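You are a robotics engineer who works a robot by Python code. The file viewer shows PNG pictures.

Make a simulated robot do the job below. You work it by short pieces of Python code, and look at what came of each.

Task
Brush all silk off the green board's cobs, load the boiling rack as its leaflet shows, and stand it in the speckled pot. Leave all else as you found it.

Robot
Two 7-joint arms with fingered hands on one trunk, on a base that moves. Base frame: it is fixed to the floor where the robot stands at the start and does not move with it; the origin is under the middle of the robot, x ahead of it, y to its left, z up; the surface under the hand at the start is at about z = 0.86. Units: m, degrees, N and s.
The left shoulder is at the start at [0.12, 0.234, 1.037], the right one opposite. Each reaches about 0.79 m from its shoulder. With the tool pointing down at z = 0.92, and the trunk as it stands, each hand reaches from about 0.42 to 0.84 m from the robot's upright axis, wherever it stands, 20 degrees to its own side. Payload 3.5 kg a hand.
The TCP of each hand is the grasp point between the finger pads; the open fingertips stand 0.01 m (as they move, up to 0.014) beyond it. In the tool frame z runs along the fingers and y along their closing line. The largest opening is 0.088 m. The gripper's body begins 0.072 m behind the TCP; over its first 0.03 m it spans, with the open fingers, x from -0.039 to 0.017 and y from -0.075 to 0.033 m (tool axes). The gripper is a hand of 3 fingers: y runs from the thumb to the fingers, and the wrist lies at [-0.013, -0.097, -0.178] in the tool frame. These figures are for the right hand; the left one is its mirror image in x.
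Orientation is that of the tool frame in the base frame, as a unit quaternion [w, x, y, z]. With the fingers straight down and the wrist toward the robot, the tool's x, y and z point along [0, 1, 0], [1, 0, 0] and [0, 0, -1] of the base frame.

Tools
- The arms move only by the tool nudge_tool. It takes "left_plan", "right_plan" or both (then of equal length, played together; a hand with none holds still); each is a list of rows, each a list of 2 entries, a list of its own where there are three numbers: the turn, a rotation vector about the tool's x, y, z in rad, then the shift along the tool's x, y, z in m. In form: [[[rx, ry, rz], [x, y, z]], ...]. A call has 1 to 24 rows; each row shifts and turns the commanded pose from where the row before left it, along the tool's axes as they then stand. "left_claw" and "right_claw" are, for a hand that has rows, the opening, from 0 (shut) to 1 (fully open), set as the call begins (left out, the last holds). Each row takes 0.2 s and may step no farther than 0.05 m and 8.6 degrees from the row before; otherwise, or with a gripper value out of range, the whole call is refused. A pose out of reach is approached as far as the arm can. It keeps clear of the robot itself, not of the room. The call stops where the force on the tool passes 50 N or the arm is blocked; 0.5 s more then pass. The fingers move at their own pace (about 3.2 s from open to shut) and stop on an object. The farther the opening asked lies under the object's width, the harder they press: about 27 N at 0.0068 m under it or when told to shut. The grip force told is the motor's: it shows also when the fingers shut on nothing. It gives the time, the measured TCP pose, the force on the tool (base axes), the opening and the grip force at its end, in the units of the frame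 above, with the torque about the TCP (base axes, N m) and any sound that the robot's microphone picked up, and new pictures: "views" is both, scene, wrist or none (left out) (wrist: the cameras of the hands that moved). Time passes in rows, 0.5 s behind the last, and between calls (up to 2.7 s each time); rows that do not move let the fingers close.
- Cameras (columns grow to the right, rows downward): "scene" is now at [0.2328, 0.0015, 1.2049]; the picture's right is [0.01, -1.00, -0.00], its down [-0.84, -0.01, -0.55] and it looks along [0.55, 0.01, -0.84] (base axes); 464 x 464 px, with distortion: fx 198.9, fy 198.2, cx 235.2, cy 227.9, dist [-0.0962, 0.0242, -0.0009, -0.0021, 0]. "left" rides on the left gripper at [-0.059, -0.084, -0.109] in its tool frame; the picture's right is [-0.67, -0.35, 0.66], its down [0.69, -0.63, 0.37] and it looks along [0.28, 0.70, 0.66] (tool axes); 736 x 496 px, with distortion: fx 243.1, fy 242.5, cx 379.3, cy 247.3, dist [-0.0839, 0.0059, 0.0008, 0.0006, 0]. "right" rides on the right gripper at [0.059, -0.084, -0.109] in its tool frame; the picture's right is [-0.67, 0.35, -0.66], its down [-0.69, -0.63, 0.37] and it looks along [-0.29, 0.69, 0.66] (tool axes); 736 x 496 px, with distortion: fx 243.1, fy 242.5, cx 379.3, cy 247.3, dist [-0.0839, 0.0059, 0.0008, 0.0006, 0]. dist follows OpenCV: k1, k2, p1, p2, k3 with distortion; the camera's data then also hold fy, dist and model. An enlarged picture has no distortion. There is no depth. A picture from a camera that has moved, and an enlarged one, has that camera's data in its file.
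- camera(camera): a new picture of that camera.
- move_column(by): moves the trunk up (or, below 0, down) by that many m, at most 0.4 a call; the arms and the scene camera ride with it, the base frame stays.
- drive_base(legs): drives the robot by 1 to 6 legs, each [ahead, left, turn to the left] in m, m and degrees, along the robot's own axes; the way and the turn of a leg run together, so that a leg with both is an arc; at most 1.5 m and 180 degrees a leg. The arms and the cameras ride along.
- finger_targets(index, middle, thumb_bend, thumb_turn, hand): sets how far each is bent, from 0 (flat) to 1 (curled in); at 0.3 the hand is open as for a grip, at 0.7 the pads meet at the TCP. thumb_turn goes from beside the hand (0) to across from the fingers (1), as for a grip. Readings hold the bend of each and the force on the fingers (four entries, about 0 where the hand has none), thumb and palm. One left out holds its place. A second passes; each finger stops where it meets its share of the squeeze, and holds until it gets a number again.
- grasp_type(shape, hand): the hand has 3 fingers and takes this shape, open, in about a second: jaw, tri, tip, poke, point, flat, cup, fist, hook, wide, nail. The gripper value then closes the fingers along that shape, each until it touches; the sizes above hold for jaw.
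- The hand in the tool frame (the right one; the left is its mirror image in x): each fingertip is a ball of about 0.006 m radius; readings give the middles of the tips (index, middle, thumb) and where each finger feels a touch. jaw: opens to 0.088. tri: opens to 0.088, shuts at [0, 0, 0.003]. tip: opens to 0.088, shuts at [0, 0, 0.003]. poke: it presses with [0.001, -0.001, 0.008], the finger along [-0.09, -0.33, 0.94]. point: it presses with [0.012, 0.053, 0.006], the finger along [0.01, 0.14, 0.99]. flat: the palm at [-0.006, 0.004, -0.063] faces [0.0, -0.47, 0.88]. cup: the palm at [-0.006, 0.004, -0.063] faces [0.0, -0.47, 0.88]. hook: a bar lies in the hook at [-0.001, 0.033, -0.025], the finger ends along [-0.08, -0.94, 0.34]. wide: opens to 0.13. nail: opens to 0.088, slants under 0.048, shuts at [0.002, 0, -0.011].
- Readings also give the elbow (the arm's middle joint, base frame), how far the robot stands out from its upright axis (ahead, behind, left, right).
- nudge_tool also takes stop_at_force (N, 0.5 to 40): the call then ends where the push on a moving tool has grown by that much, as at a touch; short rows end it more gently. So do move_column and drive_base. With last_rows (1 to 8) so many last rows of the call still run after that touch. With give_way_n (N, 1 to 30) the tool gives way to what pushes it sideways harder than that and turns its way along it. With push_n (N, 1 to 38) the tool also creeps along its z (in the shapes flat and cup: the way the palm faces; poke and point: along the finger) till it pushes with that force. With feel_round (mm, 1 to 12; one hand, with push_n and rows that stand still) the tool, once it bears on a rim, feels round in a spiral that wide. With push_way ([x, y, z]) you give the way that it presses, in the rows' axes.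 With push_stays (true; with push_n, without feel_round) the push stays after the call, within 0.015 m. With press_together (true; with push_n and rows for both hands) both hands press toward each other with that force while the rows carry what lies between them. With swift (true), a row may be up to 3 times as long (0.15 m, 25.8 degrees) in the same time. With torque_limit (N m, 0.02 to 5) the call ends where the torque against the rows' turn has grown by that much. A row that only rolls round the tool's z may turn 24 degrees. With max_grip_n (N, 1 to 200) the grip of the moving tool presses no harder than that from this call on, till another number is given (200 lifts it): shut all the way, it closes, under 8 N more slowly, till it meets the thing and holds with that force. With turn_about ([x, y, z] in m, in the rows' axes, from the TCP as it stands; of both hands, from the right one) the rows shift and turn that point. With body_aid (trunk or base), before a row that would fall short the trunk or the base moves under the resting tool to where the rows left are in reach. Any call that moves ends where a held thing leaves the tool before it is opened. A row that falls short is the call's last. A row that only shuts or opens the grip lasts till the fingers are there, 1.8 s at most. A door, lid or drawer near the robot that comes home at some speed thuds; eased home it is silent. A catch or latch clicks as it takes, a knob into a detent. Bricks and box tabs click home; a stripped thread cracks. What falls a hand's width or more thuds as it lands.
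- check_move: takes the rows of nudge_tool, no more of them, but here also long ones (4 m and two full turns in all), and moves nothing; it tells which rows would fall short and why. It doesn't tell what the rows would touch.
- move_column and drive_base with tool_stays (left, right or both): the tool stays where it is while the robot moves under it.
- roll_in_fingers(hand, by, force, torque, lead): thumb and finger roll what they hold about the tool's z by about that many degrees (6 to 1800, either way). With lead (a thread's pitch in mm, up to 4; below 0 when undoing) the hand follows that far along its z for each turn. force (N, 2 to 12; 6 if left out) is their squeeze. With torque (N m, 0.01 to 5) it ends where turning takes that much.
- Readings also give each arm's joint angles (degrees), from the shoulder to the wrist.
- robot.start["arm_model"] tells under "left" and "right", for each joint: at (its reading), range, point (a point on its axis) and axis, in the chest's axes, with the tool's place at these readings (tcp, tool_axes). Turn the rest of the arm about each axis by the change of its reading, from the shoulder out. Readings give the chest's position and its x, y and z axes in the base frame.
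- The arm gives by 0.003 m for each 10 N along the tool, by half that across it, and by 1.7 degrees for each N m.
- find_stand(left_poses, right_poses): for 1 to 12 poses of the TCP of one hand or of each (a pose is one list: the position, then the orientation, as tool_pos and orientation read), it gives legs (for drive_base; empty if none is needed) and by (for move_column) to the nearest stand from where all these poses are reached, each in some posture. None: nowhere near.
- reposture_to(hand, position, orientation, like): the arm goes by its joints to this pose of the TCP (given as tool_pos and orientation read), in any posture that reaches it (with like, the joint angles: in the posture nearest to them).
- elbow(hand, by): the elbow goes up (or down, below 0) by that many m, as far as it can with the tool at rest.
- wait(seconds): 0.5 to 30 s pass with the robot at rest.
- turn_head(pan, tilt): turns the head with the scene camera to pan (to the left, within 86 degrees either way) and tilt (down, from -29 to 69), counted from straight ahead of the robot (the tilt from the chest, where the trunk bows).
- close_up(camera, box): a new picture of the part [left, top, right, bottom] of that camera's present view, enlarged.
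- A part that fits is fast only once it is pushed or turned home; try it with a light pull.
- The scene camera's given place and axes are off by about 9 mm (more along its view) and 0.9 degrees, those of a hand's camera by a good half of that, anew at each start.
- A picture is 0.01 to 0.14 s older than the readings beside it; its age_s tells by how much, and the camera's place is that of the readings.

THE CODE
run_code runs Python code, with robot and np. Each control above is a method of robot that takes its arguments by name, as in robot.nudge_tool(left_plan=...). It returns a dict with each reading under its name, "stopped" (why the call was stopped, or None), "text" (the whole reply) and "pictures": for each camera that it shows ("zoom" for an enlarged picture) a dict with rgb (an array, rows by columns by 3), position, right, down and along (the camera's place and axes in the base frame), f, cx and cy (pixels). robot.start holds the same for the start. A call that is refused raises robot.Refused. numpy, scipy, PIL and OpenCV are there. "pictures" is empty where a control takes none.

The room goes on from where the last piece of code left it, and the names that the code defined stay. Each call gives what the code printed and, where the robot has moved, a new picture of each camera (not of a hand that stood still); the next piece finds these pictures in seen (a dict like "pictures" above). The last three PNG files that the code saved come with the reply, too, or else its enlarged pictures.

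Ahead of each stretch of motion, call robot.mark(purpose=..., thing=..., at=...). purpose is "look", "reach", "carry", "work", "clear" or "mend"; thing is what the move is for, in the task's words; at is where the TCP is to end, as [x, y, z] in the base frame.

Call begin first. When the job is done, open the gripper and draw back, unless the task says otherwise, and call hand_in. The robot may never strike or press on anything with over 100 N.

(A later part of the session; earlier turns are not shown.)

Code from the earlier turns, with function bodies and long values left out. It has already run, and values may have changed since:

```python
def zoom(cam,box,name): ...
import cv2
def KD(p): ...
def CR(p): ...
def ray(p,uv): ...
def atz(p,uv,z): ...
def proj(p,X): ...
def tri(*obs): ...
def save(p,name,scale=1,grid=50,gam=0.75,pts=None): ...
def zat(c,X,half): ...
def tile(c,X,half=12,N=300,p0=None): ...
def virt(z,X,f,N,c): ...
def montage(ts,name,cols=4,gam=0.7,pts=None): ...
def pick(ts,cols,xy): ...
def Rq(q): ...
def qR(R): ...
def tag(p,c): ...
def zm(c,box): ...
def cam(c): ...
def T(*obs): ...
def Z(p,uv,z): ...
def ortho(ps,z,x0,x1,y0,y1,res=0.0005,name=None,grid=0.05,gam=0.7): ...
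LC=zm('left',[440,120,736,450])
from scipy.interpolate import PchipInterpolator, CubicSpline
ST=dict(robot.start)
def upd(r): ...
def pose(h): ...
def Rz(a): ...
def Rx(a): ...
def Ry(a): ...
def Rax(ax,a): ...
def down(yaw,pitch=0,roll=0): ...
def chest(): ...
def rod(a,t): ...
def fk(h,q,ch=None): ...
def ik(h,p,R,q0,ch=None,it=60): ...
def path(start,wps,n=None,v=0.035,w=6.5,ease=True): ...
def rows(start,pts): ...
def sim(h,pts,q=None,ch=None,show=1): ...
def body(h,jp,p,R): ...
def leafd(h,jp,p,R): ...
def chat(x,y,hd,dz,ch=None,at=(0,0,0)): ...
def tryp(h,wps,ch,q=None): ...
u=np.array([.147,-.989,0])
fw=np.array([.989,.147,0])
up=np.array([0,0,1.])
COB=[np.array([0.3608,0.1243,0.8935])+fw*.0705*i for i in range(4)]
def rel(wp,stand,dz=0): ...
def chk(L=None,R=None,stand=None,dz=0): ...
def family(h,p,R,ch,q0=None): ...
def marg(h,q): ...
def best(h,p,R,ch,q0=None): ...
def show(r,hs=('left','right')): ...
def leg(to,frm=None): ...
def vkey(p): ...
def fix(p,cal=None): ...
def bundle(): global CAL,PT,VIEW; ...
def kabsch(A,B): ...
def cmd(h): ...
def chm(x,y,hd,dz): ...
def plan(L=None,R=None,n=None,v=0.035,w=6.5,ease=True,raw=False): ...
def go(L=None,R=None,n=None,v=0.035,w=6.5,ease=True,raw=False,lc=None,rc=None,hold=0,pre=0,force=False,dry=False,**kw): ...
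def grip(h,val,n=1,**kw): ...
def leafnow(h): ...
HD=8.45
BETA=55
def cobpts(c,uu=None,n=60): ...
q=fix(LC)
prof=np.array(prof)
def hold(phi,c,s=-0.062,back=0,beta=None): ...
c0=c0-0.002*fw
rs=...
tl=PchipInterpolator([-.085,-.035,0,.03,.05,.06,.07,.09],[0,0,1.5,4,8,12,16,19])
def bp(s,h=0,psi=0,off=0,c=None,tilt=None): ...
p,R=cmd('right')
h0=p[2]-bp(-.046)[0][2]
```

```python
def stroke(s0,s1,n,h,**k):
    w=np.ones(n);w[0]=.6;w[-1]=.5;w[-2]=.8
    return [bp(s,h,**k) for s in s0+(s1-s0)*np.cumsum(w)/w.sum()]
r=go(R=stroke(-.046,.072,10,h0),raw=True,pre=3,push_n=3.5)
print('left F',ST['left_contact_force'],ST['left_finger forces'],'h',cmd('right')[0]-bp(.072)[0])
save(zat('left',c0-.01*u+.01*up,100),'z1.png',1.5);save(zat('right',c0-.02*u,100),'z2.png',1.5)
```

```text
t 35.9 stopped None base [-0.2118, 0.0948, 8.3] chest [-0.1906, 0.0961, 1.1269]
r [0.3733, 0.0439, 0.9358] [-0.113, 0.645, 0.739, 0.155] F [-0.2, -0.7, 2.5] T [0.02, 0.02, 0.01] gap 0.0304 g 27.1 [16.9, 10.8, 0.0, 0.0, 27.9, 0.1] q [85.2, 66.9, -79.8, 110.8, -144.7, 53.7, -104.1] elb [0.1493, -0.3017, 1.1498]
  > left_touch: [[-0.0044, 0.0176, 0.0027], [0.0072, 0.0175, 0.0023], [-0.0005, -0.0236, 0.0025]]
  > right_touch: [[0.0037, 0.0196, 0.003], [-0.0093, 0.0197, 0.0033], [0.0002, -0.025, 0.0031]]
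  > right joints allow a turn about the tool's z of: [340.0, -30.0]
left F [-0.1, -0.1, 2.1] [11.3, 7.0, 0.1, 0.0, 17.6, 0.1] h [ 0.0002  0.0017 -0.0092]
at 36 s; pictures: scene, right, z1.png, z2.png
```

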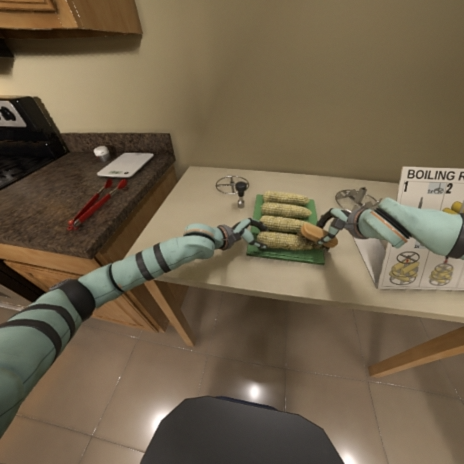

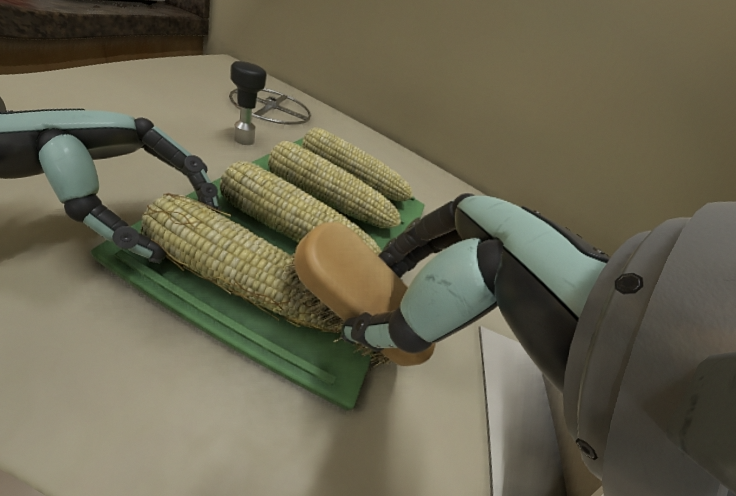

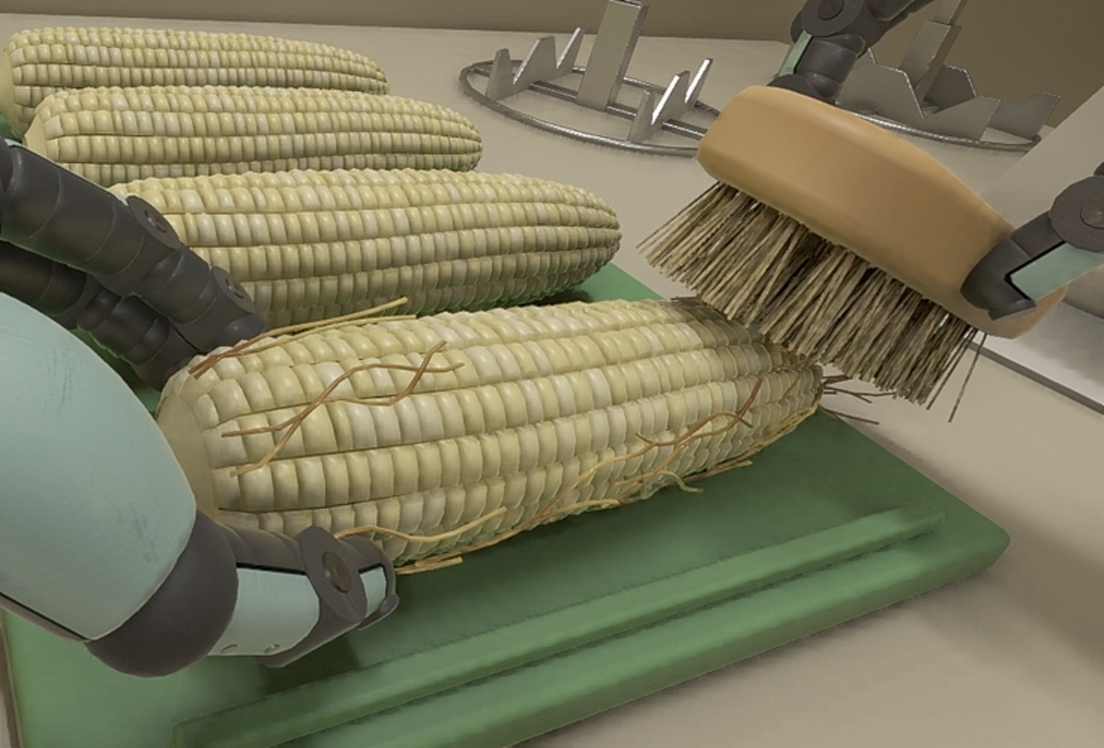

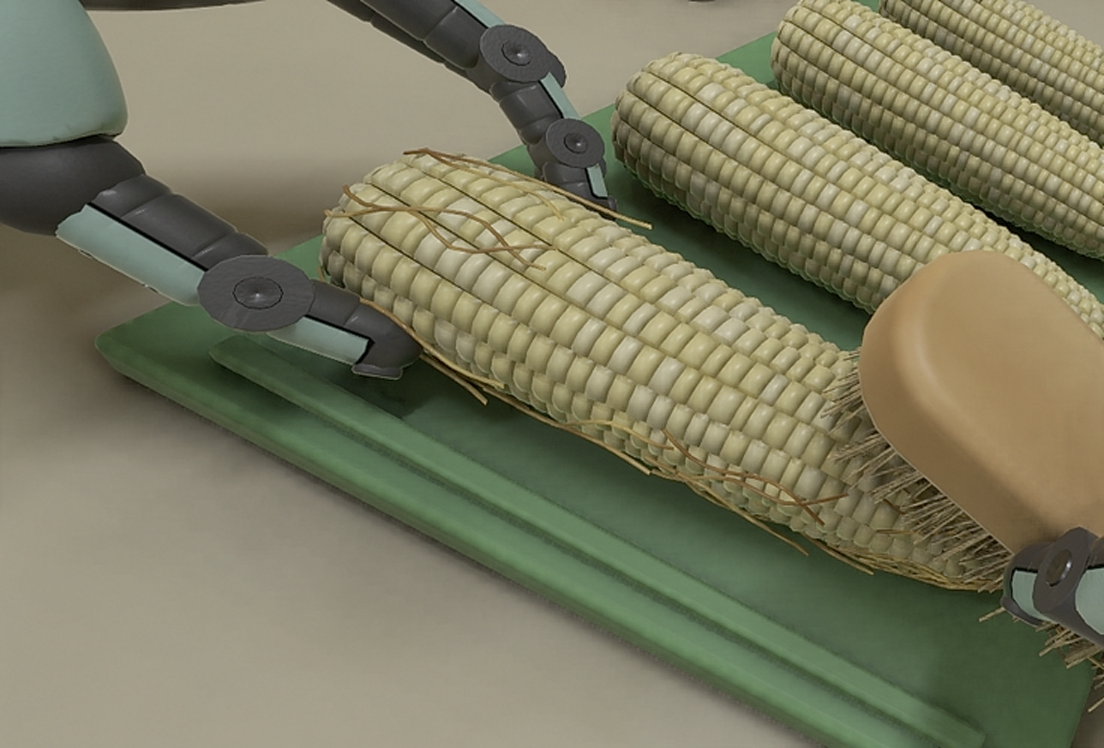

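```python
tl=PchipInterpolator([-.085,-.05,-.025,0,.03,.05,.06,.07,.09],[-2.5,-2,-.5,1.5,4,8,12,16,19])
hh=PchipInterpolator([-.085,-.04,.02,.072,.09],[-.005,-.005,-.0055,-.009,-.01])
def stroke(s0,s1,n,dh=0,**k):
    w=np.ones(n);w[0]=.6;w[-1]=.6
    return [bp(s,float(hh(s))+dh,**k) for s in s0+(s1-s0)*np.cumsum(w)/w.sum()]
r=go(R=stroke(.072,-.053,9),raw=True,push_n=3.5)
print('left F',ST['left_contact_force'],ST['left_finger forces'],'h',cmd('right')[0]-bp(-.053)[0])
save(zat('left',c0-.01*u+.01*up,100),'z1.png',1.5);save(zat('scene',c0,36),'z2.png',2)
```

```text
t 38.0 stopped None base [-0.2118, 0.0948, 8.2] chest [-0.1886, 0.0975, 1.129]
r [0.353, 0.1787, 0.9506] [0.009, 0.652, 0.757, 0.048] F [-0.7, -2.1, 1.8] T [-0.05, -0.01, 0.05] gap 0.0298 g 26.7 [15.3, 10.7, 0.0, 0.0, 26.8, 0.0] q [104.7, 37.8, -89.5, 97.2, -148.8, 82.1, -109.6] elb [0.2035, -0.1367, 1.1894]
  > left_touch: [[-0.0043, 0.0177, 0.0026], [0.0073, 0.0168, 0.0022], [-0.0002, -0.0232, 0.0015]]
  > right_touch: [[0.006, 0.018, 0.0035], [-0.0109, 0.0184, 0.003], [-0.0018, -0.0252, 0.0032]]
  > right joints allow a turn about the tool's z of: [100.0, -50.0]
left F [1.6, 1.0, -0.3] [12.3, 7.8, 0.1, 0.0, 18.1, 0.0] h [ 0.0003  0.0004 -0.0049]
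at 38 s; pictures: scene, right, z1.png, z2.png
```

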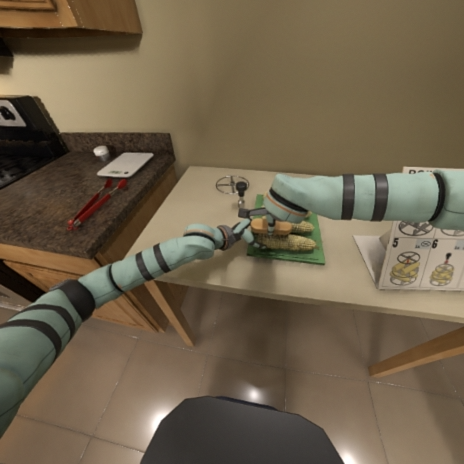

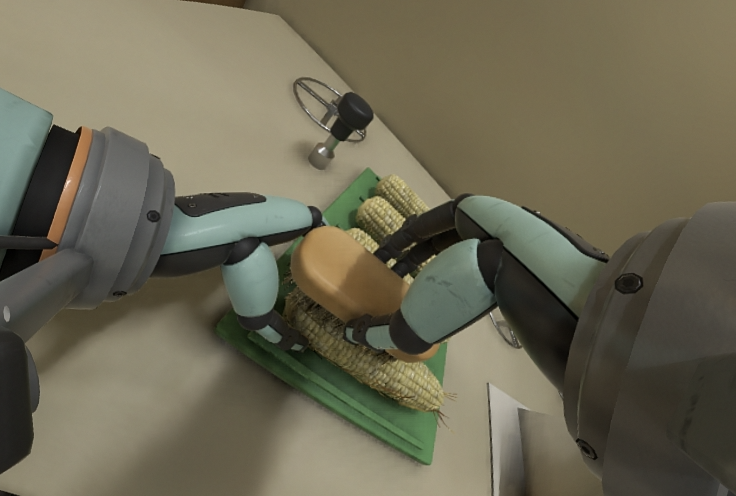

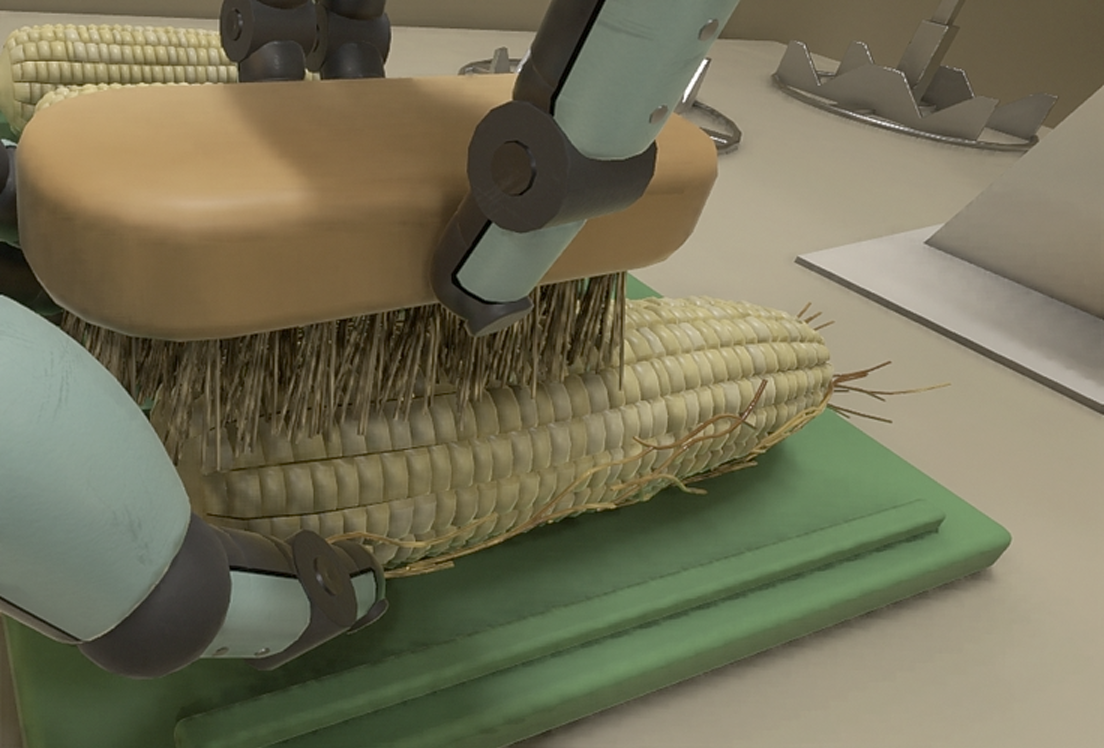

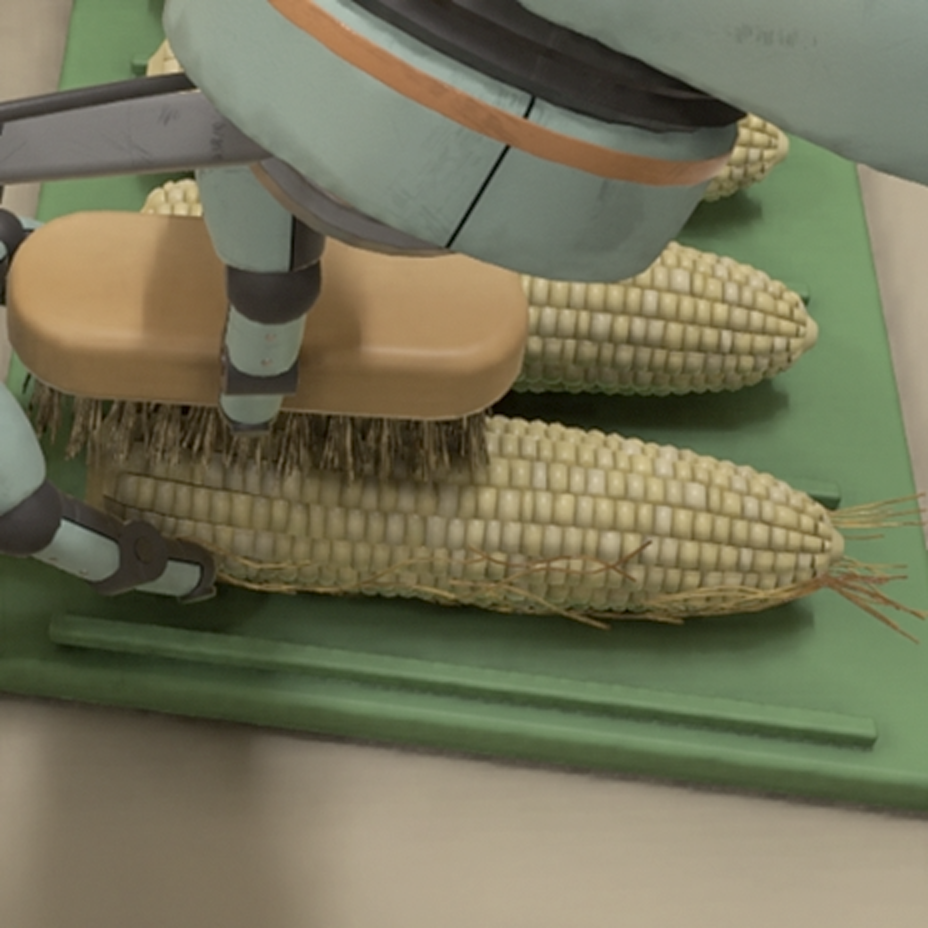

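```python
def hold(phi,c,s=-0.062,back=0,dy=0.0022,dx=-0.0026,lift=0):
    R=down(HD,-phi,-BETA)
    return c+s*u+lift*up+R@[dx,dy,-back],R
cold=c0.copy();c0=np.array([0.3602,0.1243,0.8937])+0.002*fw
robot.mark(purpose='work',thing='turn the silky cob',at=hold(25,c0)[0].tolist())
sl=cmd('left');sr=cmd('right')
PL=[sl,sl]+path(sl,[hold(3,c0-.002*fw,dx=-.0012,lift=.003),hold(25,c0,dx=-.0012,lift=.0035)],n=6)
PR=path(sr,[bp(-.04,.015),bp(.02,.03),bp(.075,.03)],n=8)
go(L=PL,R=PR,raw=True)
def look(n=3):
    a=zat('left',c0-.005*u,95);b=zat('right',c0-.01*u,95);c=zat('scene',c0,36)
    save(a,'z1.png',1.3);save(fix(b),'z2.png',1.3,pts=cobpts(c0,n=24));save(fix(c),'z3.png',1.6,pts=cobpts(c0,n=24))
look()
```

```text
t 40.8 stopped None base [-0.2118, 0.0948, 8.2] chest [-0.1892, 0.0959, 1.1275]
l [0.3561, 0.1867, 0.899] [0.218, 0.491, 0.723, -0.435] F [2.3, -0.1, 6.5] T [0.14, -0.25, -0.04] gap 0.0319 g 18.1 [10.7, 15.8, 0.0, 0.0, 17.4, 0.0] q [64.4, 42.6, -52.6, 88.2, 90.9, -53.9, 93.2] elb [0.0574, 0.5072, 1.0204]
r [0.377, 0.0388, 0.9703] [-0.115, 0.644, 0.74, 0.157] F [-0.5, 0.5, -1.0] T [0.0, -0.01, -0.01] gap 0.0297 g 26.6 [16.9, 9.6, 0.1, 0.0, 26.5, 0.0] q [88.4, 69.2, -78.1, 111.1, -138.3, 55.0, -108.6] elb [0.1445, -0.3011, 1.1672]
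  > left_touch: [[-0.0053, 0.0177, 0.0041], [0.0074, 0.0168, 0.0022], [-0.0016, -0.0234, 0.0027]]
  > right_touch: [[0.0073, 0.0195, 0.0034], [-0.0105, 0.0188, 0.0033], [0.0008, -0.025, 0.0032]]
  > left joints allow a turn about the tool's z of: [100.0, -90.0]
  > right joints allow a turn about the tool's z of: [340.0, -30.0]
at 41 s; pictures: scene, right, left, z1.png, z2.png, z3.png
```

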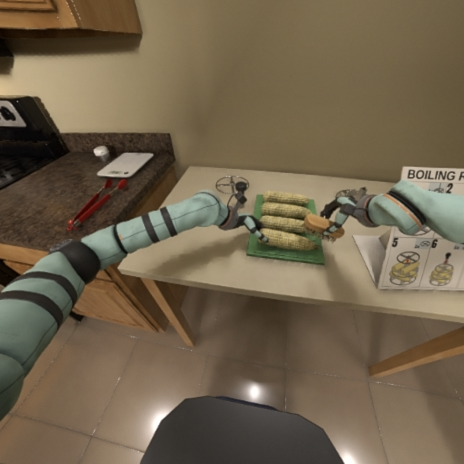

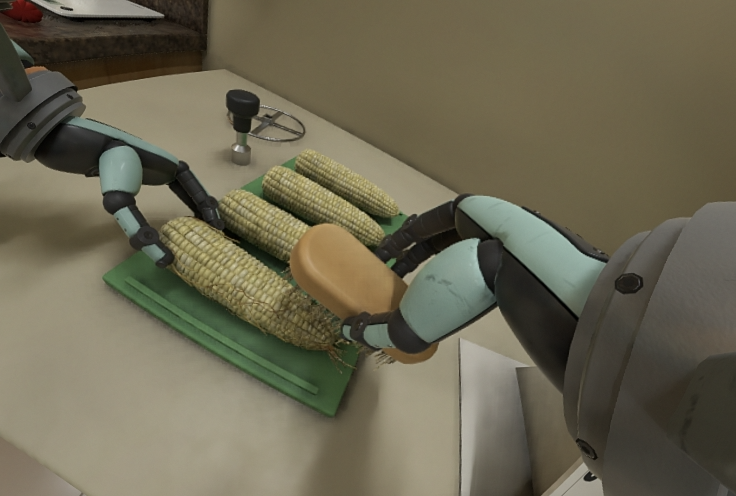

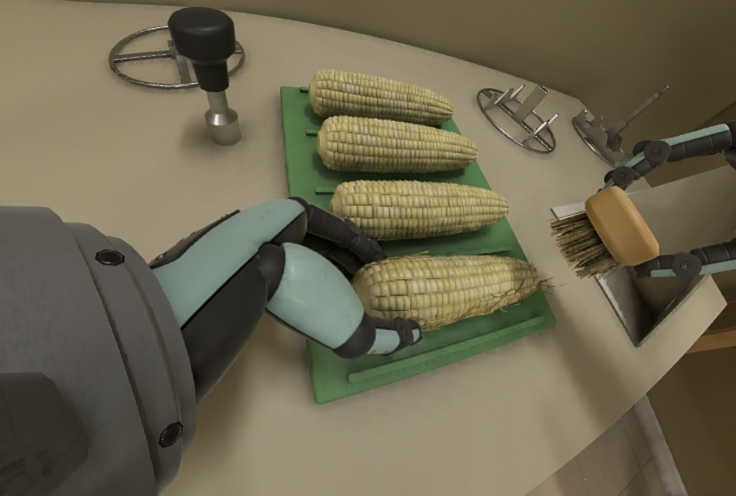

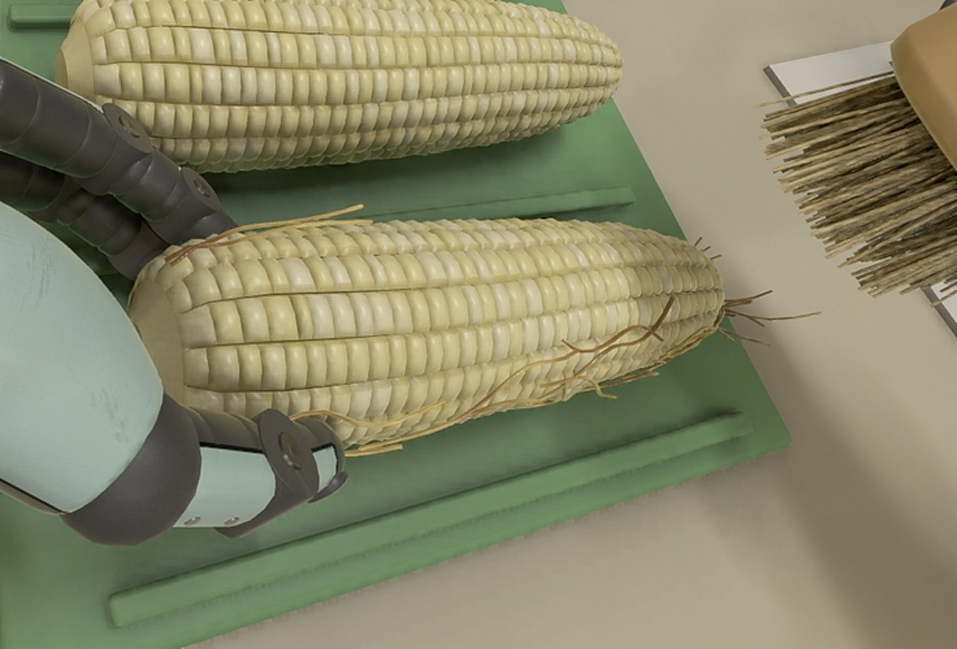

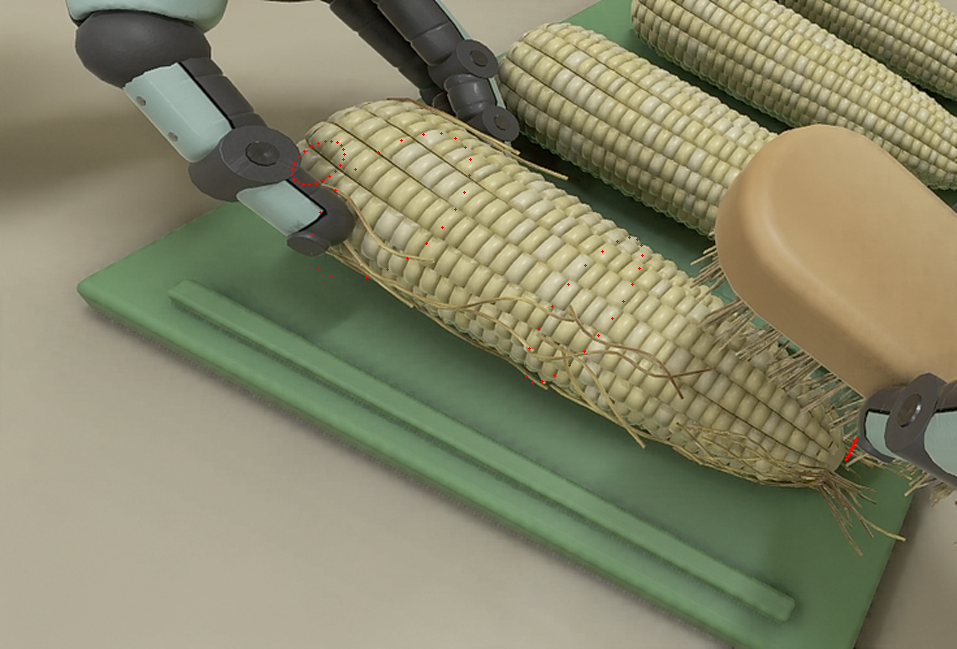

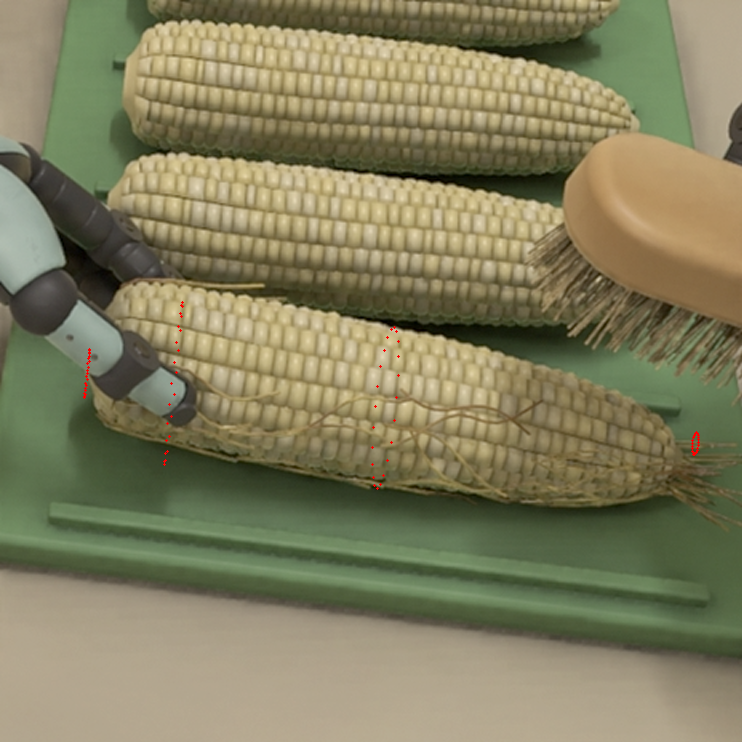

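```python
LANE=np.array([0.3602,0.1243,0.8937]);c0=LANE-0.064*u
robot.mark(purpose='work',thing='turn the silky cob',at=hold(-28,c0)[0].tolist())
go(L=[hold(12,LANE-.008*u+.001*fw,dx=-.0012,lift=.004),hold(-8,LANE-.052*u,dx=-.0012,lift=.003),hold(-28,c0,dx=-.0012,lift=0.0)],R=[bp(.085,.03)],n=10)
look()
```

```text
t 43.3 stopped None base [-0.2118, 0.0948, 8.3] chest [-0.1891, 0.0963, 1.1275]
l [0.3434, 0.2492, 0.8963] [0.479, 0.649, 0.577, -0.13] F [0.1, -0.1, 0.9] T [-0.01, -0.01, 0.02] gap 0.0318 g 17.8 [11.5, 6.2, 0.0, 0.0, 17.0, 0.0] q [35.9, 43.5, -37.0, 101.7, 34.3, -14.0, 69.5] elb [-0.0529, 0.5336, 0.9291]
r [0.3674, 0.0929, 0.9683] [-0.125, 0.643, 0.737, 0.166] F [-0.7, 0.2, -1.0] T [-0.01, -0.01, 0.0] gap 0.0303 g 26.9 [16.9, 9.7, 0.0, 0.0, 26.7, 0.0] q [89.7, 61.4, -78.0, 109.9, -144.2, 59.8, -102.8] elb [0.1665, -0.2678, 1.1627]
  > left_touch: [[-0.005, 0.0184, 0.0042], [0.0085, 0.0175, 0.0018], [-0.0005, -0.0226, 0.0018]]
  > right_touch: [[0.0065, 0.0181, 0.003], [-0.0099, 0.0187, 0.0033], [0.0009, -0.0255, 0.0027]]
  > left joints allow a turn about the tool's z of: [300.0, -100.0]
  > right joints allow a turn about the tool's z of: [330.0, -30.0]
at 43 s; pictures: scene, right, left, z1.png, z2.png, z3.png
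```

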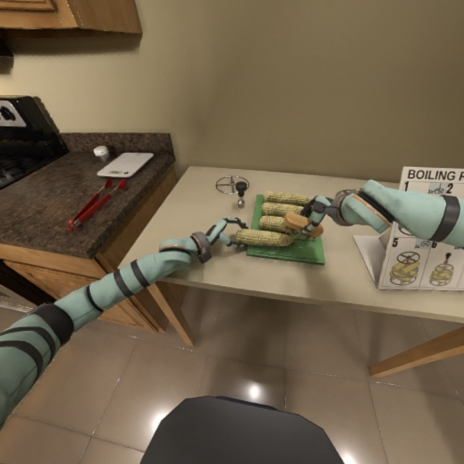

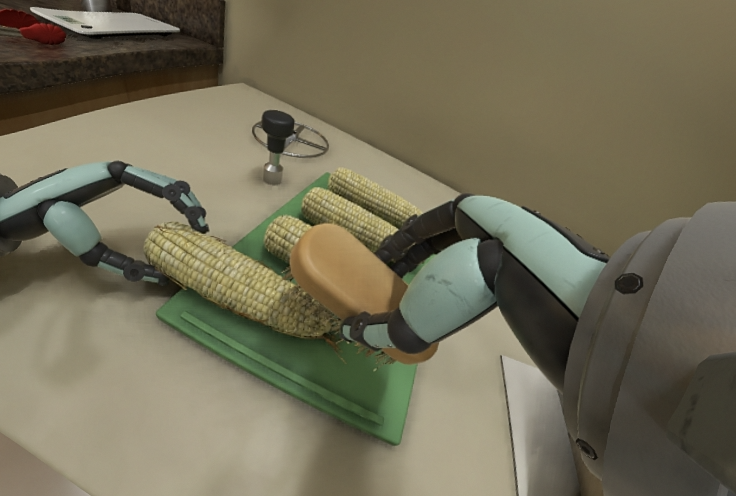

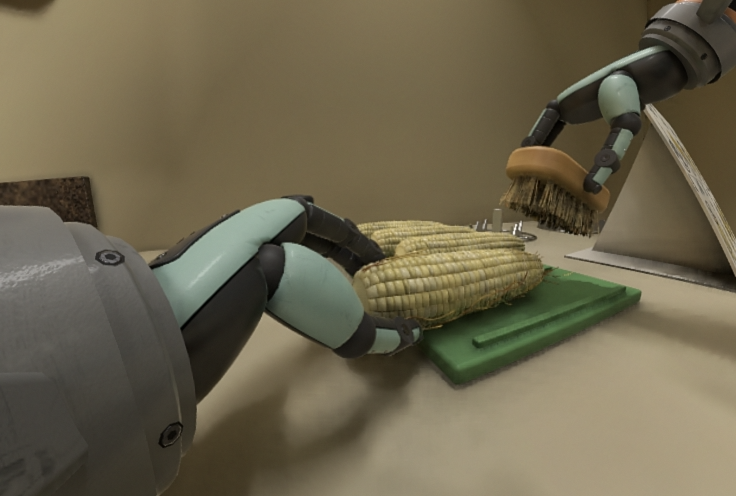

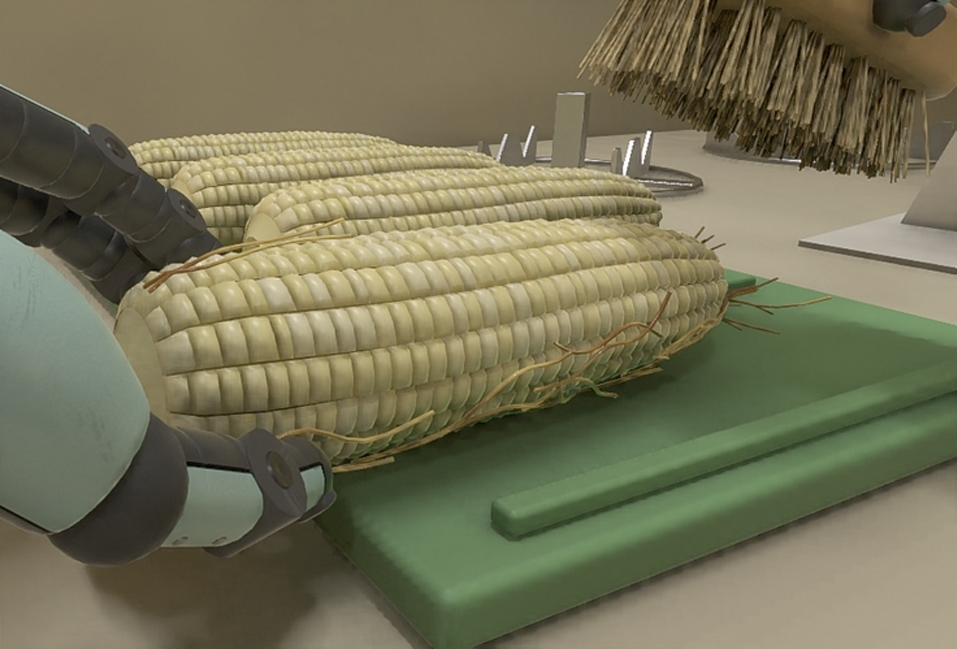

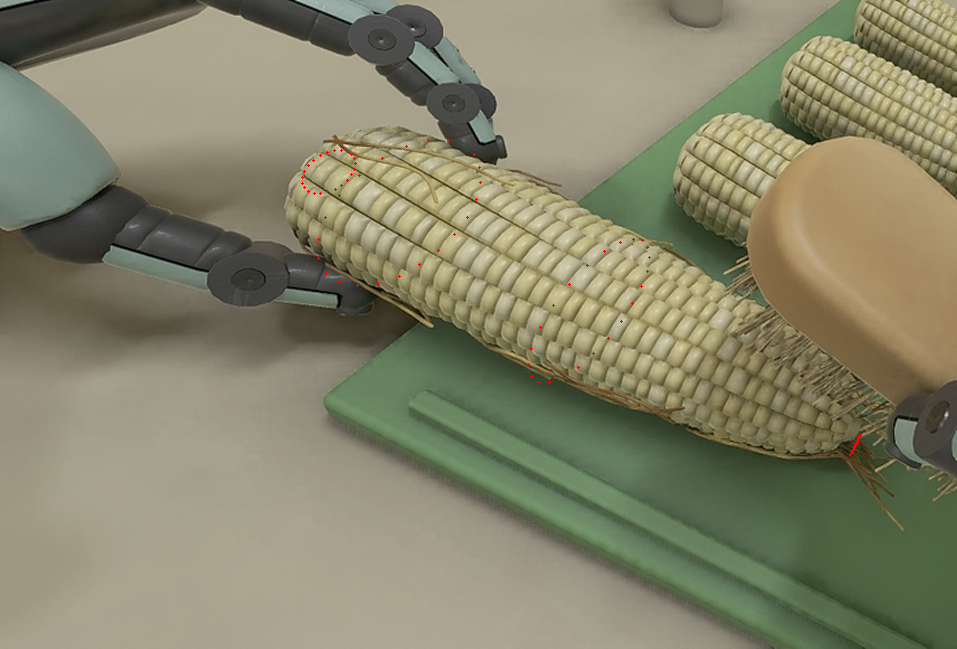

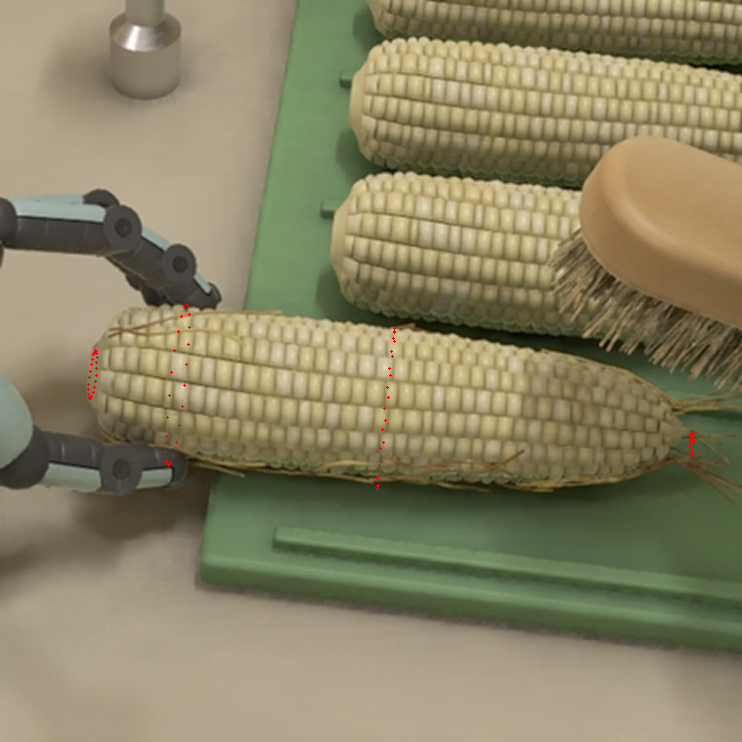

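```python
def arc(p0,p1,n,k0,k1,c=None):
    w=np.ones(n);w[0]=.55;w[-1]=.5;t=np.cumsum(w)/w.sum();c=c0 if c is None else c
    return [hold(p0+(p1-p0)*a,c,**{k:k0[k]+(k1[k]-k0[k])*a for k in k0}) for a in t]
def regrip(c,top=43):
    s=cmd('left');a=arc(-28,top,10,dict(dy=0,dx=-.003),dict(dy=-.0025,dx=-.004),c)
    go(L=[s,s,hold(-28,c,dy=.001,dx=-.003),hold(-28,c,dy=0,dx=-.003)]+a,raw=True,lc=0.6)
regrip(c0+.0015*fw)
look()
```

```text
t 47.3 stopped None base [-0.2118, 0.0948, 8.3] chest [-0.1892, 0.0958, 1.1294]
l [0.3439, 0.2474, 0.8971] [0.114, 0.412, 0.735, -0.527] F [0.2, 0.8, 0.9] T [-0.01, -0.06, 0.01] gap 0.0535 g 0.1 [0.2, 1.1, 0.1, 0.0, 0.0, 0.0] q [69.3, 49.0, -58.6, 78.6, 122.5, -64.7, 85.8] elb [0.052, 0.5267, 1.0567]
  > left_touch: [-, [0.0133, 0.0472, -0.0043], -]
  > right_touch: [[0.0046, 0.0197, 0.0033], [-0.0091, 0.0192, 0.003], [0.0003, -0.0249, 0.0031]]
  > left joints allow a turn about the tool's z of: [100.0, -70.0]
at 47 s; pictures: scene, left, z1.png, z2.png, z3.png
```

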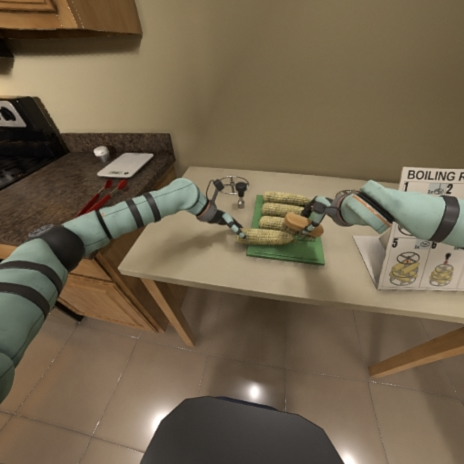

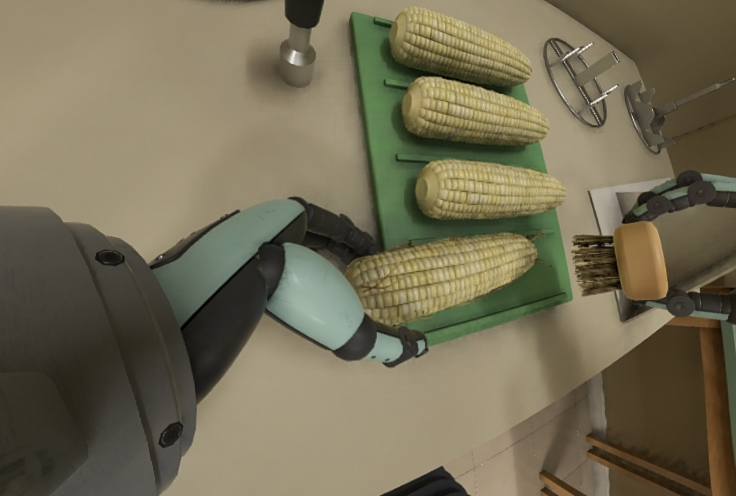

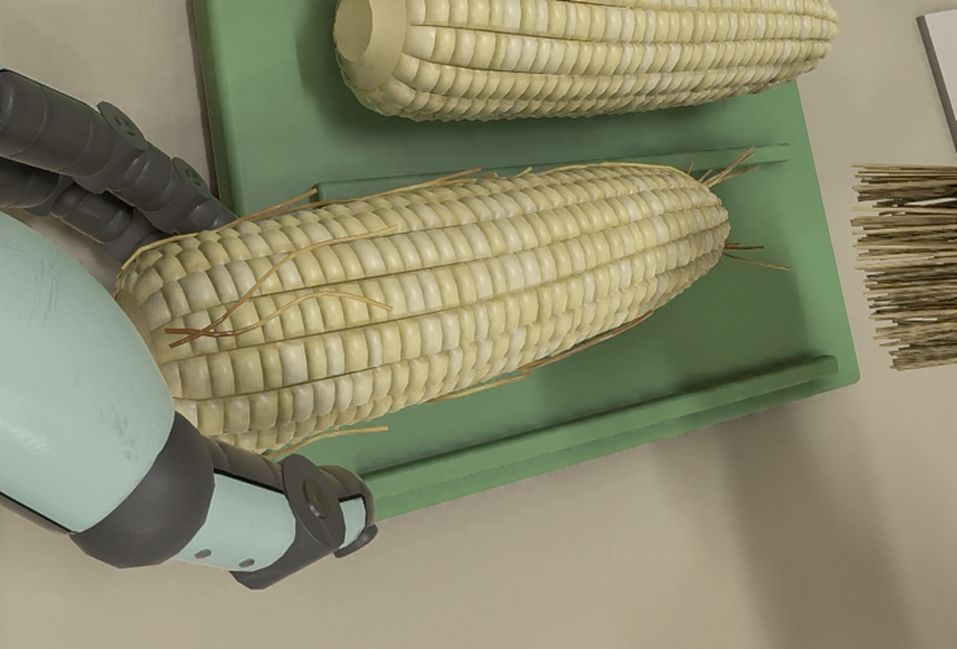

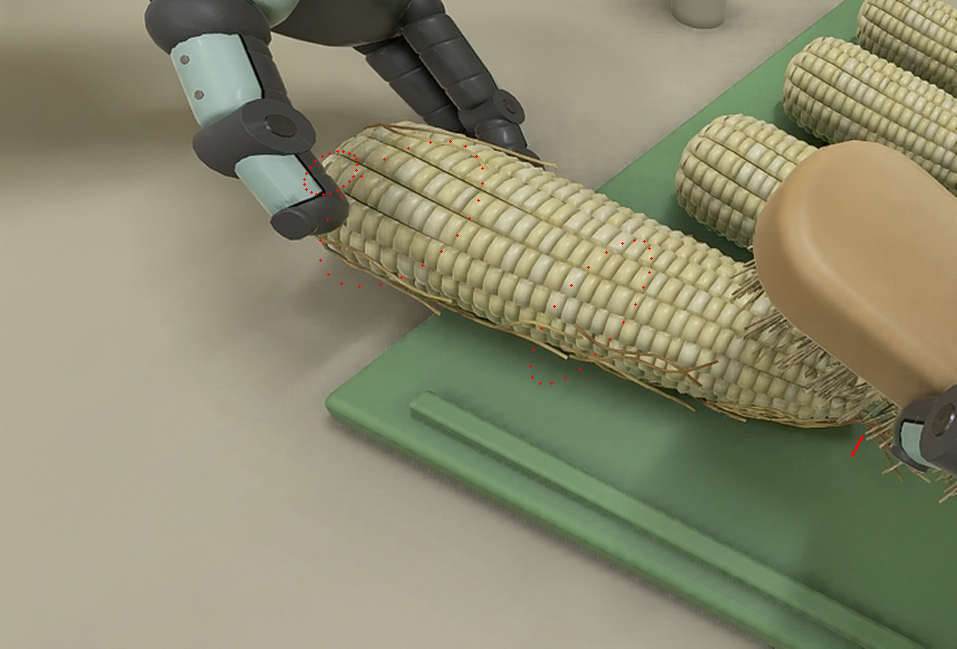

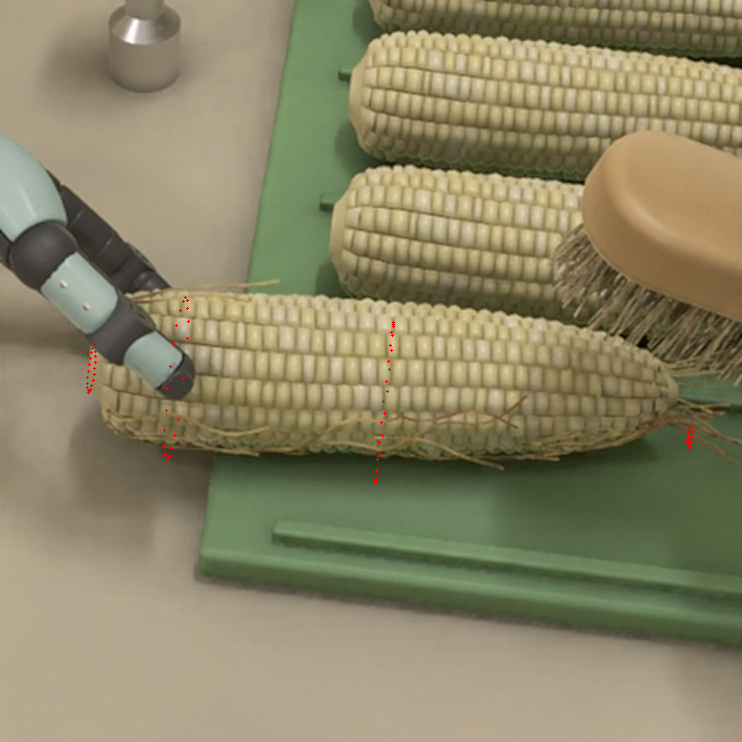

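```python
def hold(phi,c,s=-0.062,back=0,dy=0.0022,dx=-0.003,lift=0,yaw=0,df=0):
    R=down(HD+yaw,-phi,-BETA)
    return c+s*u+lift*up+df*fw+R@[dx,dy,-back],R
g=hold(43,c0,dy=-.001,dx=-.003,yaw=2.2,df=.0035,lift=.002)
go(L=[g],n=2,hold=5,lc=0.0,max_grip_n=20)
go(L=arc(43,-8,8,dict(dy=-.001,yaw=2.2,df=.0035,lift=.003),dict(dy=.0022,yaw=0,df=0,lift=0)),raw=True)
look()
```

```text
t 48.9 stopped None base [-0.2118, 0.0948, 8.3] chest [-0.1894, 0.0959, 1.1294]
l [0.3451, 0.2473, 0.8975] [0.123, 0.396, 0.742, -0.527] F [0.2, 0.4, 0.3] T [-0.03, 0.0, -0.02] gap 0.0332 g 20.0 [10.8, 8.1, 0.1, 0.0, 19.0, 0.0] q [69.3, 49.6, -59.0, 79.7, 120.9, -63.1, 88.1] elb [0.0548, 0.5292, 1.0591]
  > left_mean force: [0.27, -0.07, 0.08]
  > left_touch: [[-0.0044, 0.0209, 0.0042], [0.0091, 0.0203, 0.0027], [0.0005, -0.0202, 0.0033]]
  > right_mean force: [0.05, 0.21, -0.68]
  > right_touch: [[0.0048, 0.0193, 0.0024], [-0.0086, 0.0191, 0.0031], [0.0004, -0.0253, 0.0028]]
  > left joints allow a turn about the tool's z of: [100.0, -70.0]
t 50.7 stopped None base [-0.2118, 0.0948, 8.2] chest [-0.1909, 0.0967, 1.1284]
l [0.3425, 0.2473, 0.8986] [0.387, 0.602, 0.65, -0.257] F [-0.2, 0.5, 1.8] T [0.02, 0.03, -0.04] gap 0.0322 g 19.8 [10.8, 7.9, 0.1, 0.0, 19.7, 0.0] q [48.3, 51.9, -47.6, 102.2, 53.8, -26.8, 84.8] elb [-0.0135, 0.5577, 0.9924]
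  > left_touch: [[-0.0034, 0.0216, 0.0041], [0.0089, 0.0184, 0.0033], [-0.0005, -0.0213, 0.0039]]
  > right_touch: [[0.0039, 0.0185, 0.0034], [-0.0077, 0.0193, 0.0031], [-0.0001, -0.0254, 0.0029]]
  > left joints allow a turn about the tool's z of: [360.0, -130.0]
at 51 s; pictures: scene, left, z1.png, z2.png, z3.png
```

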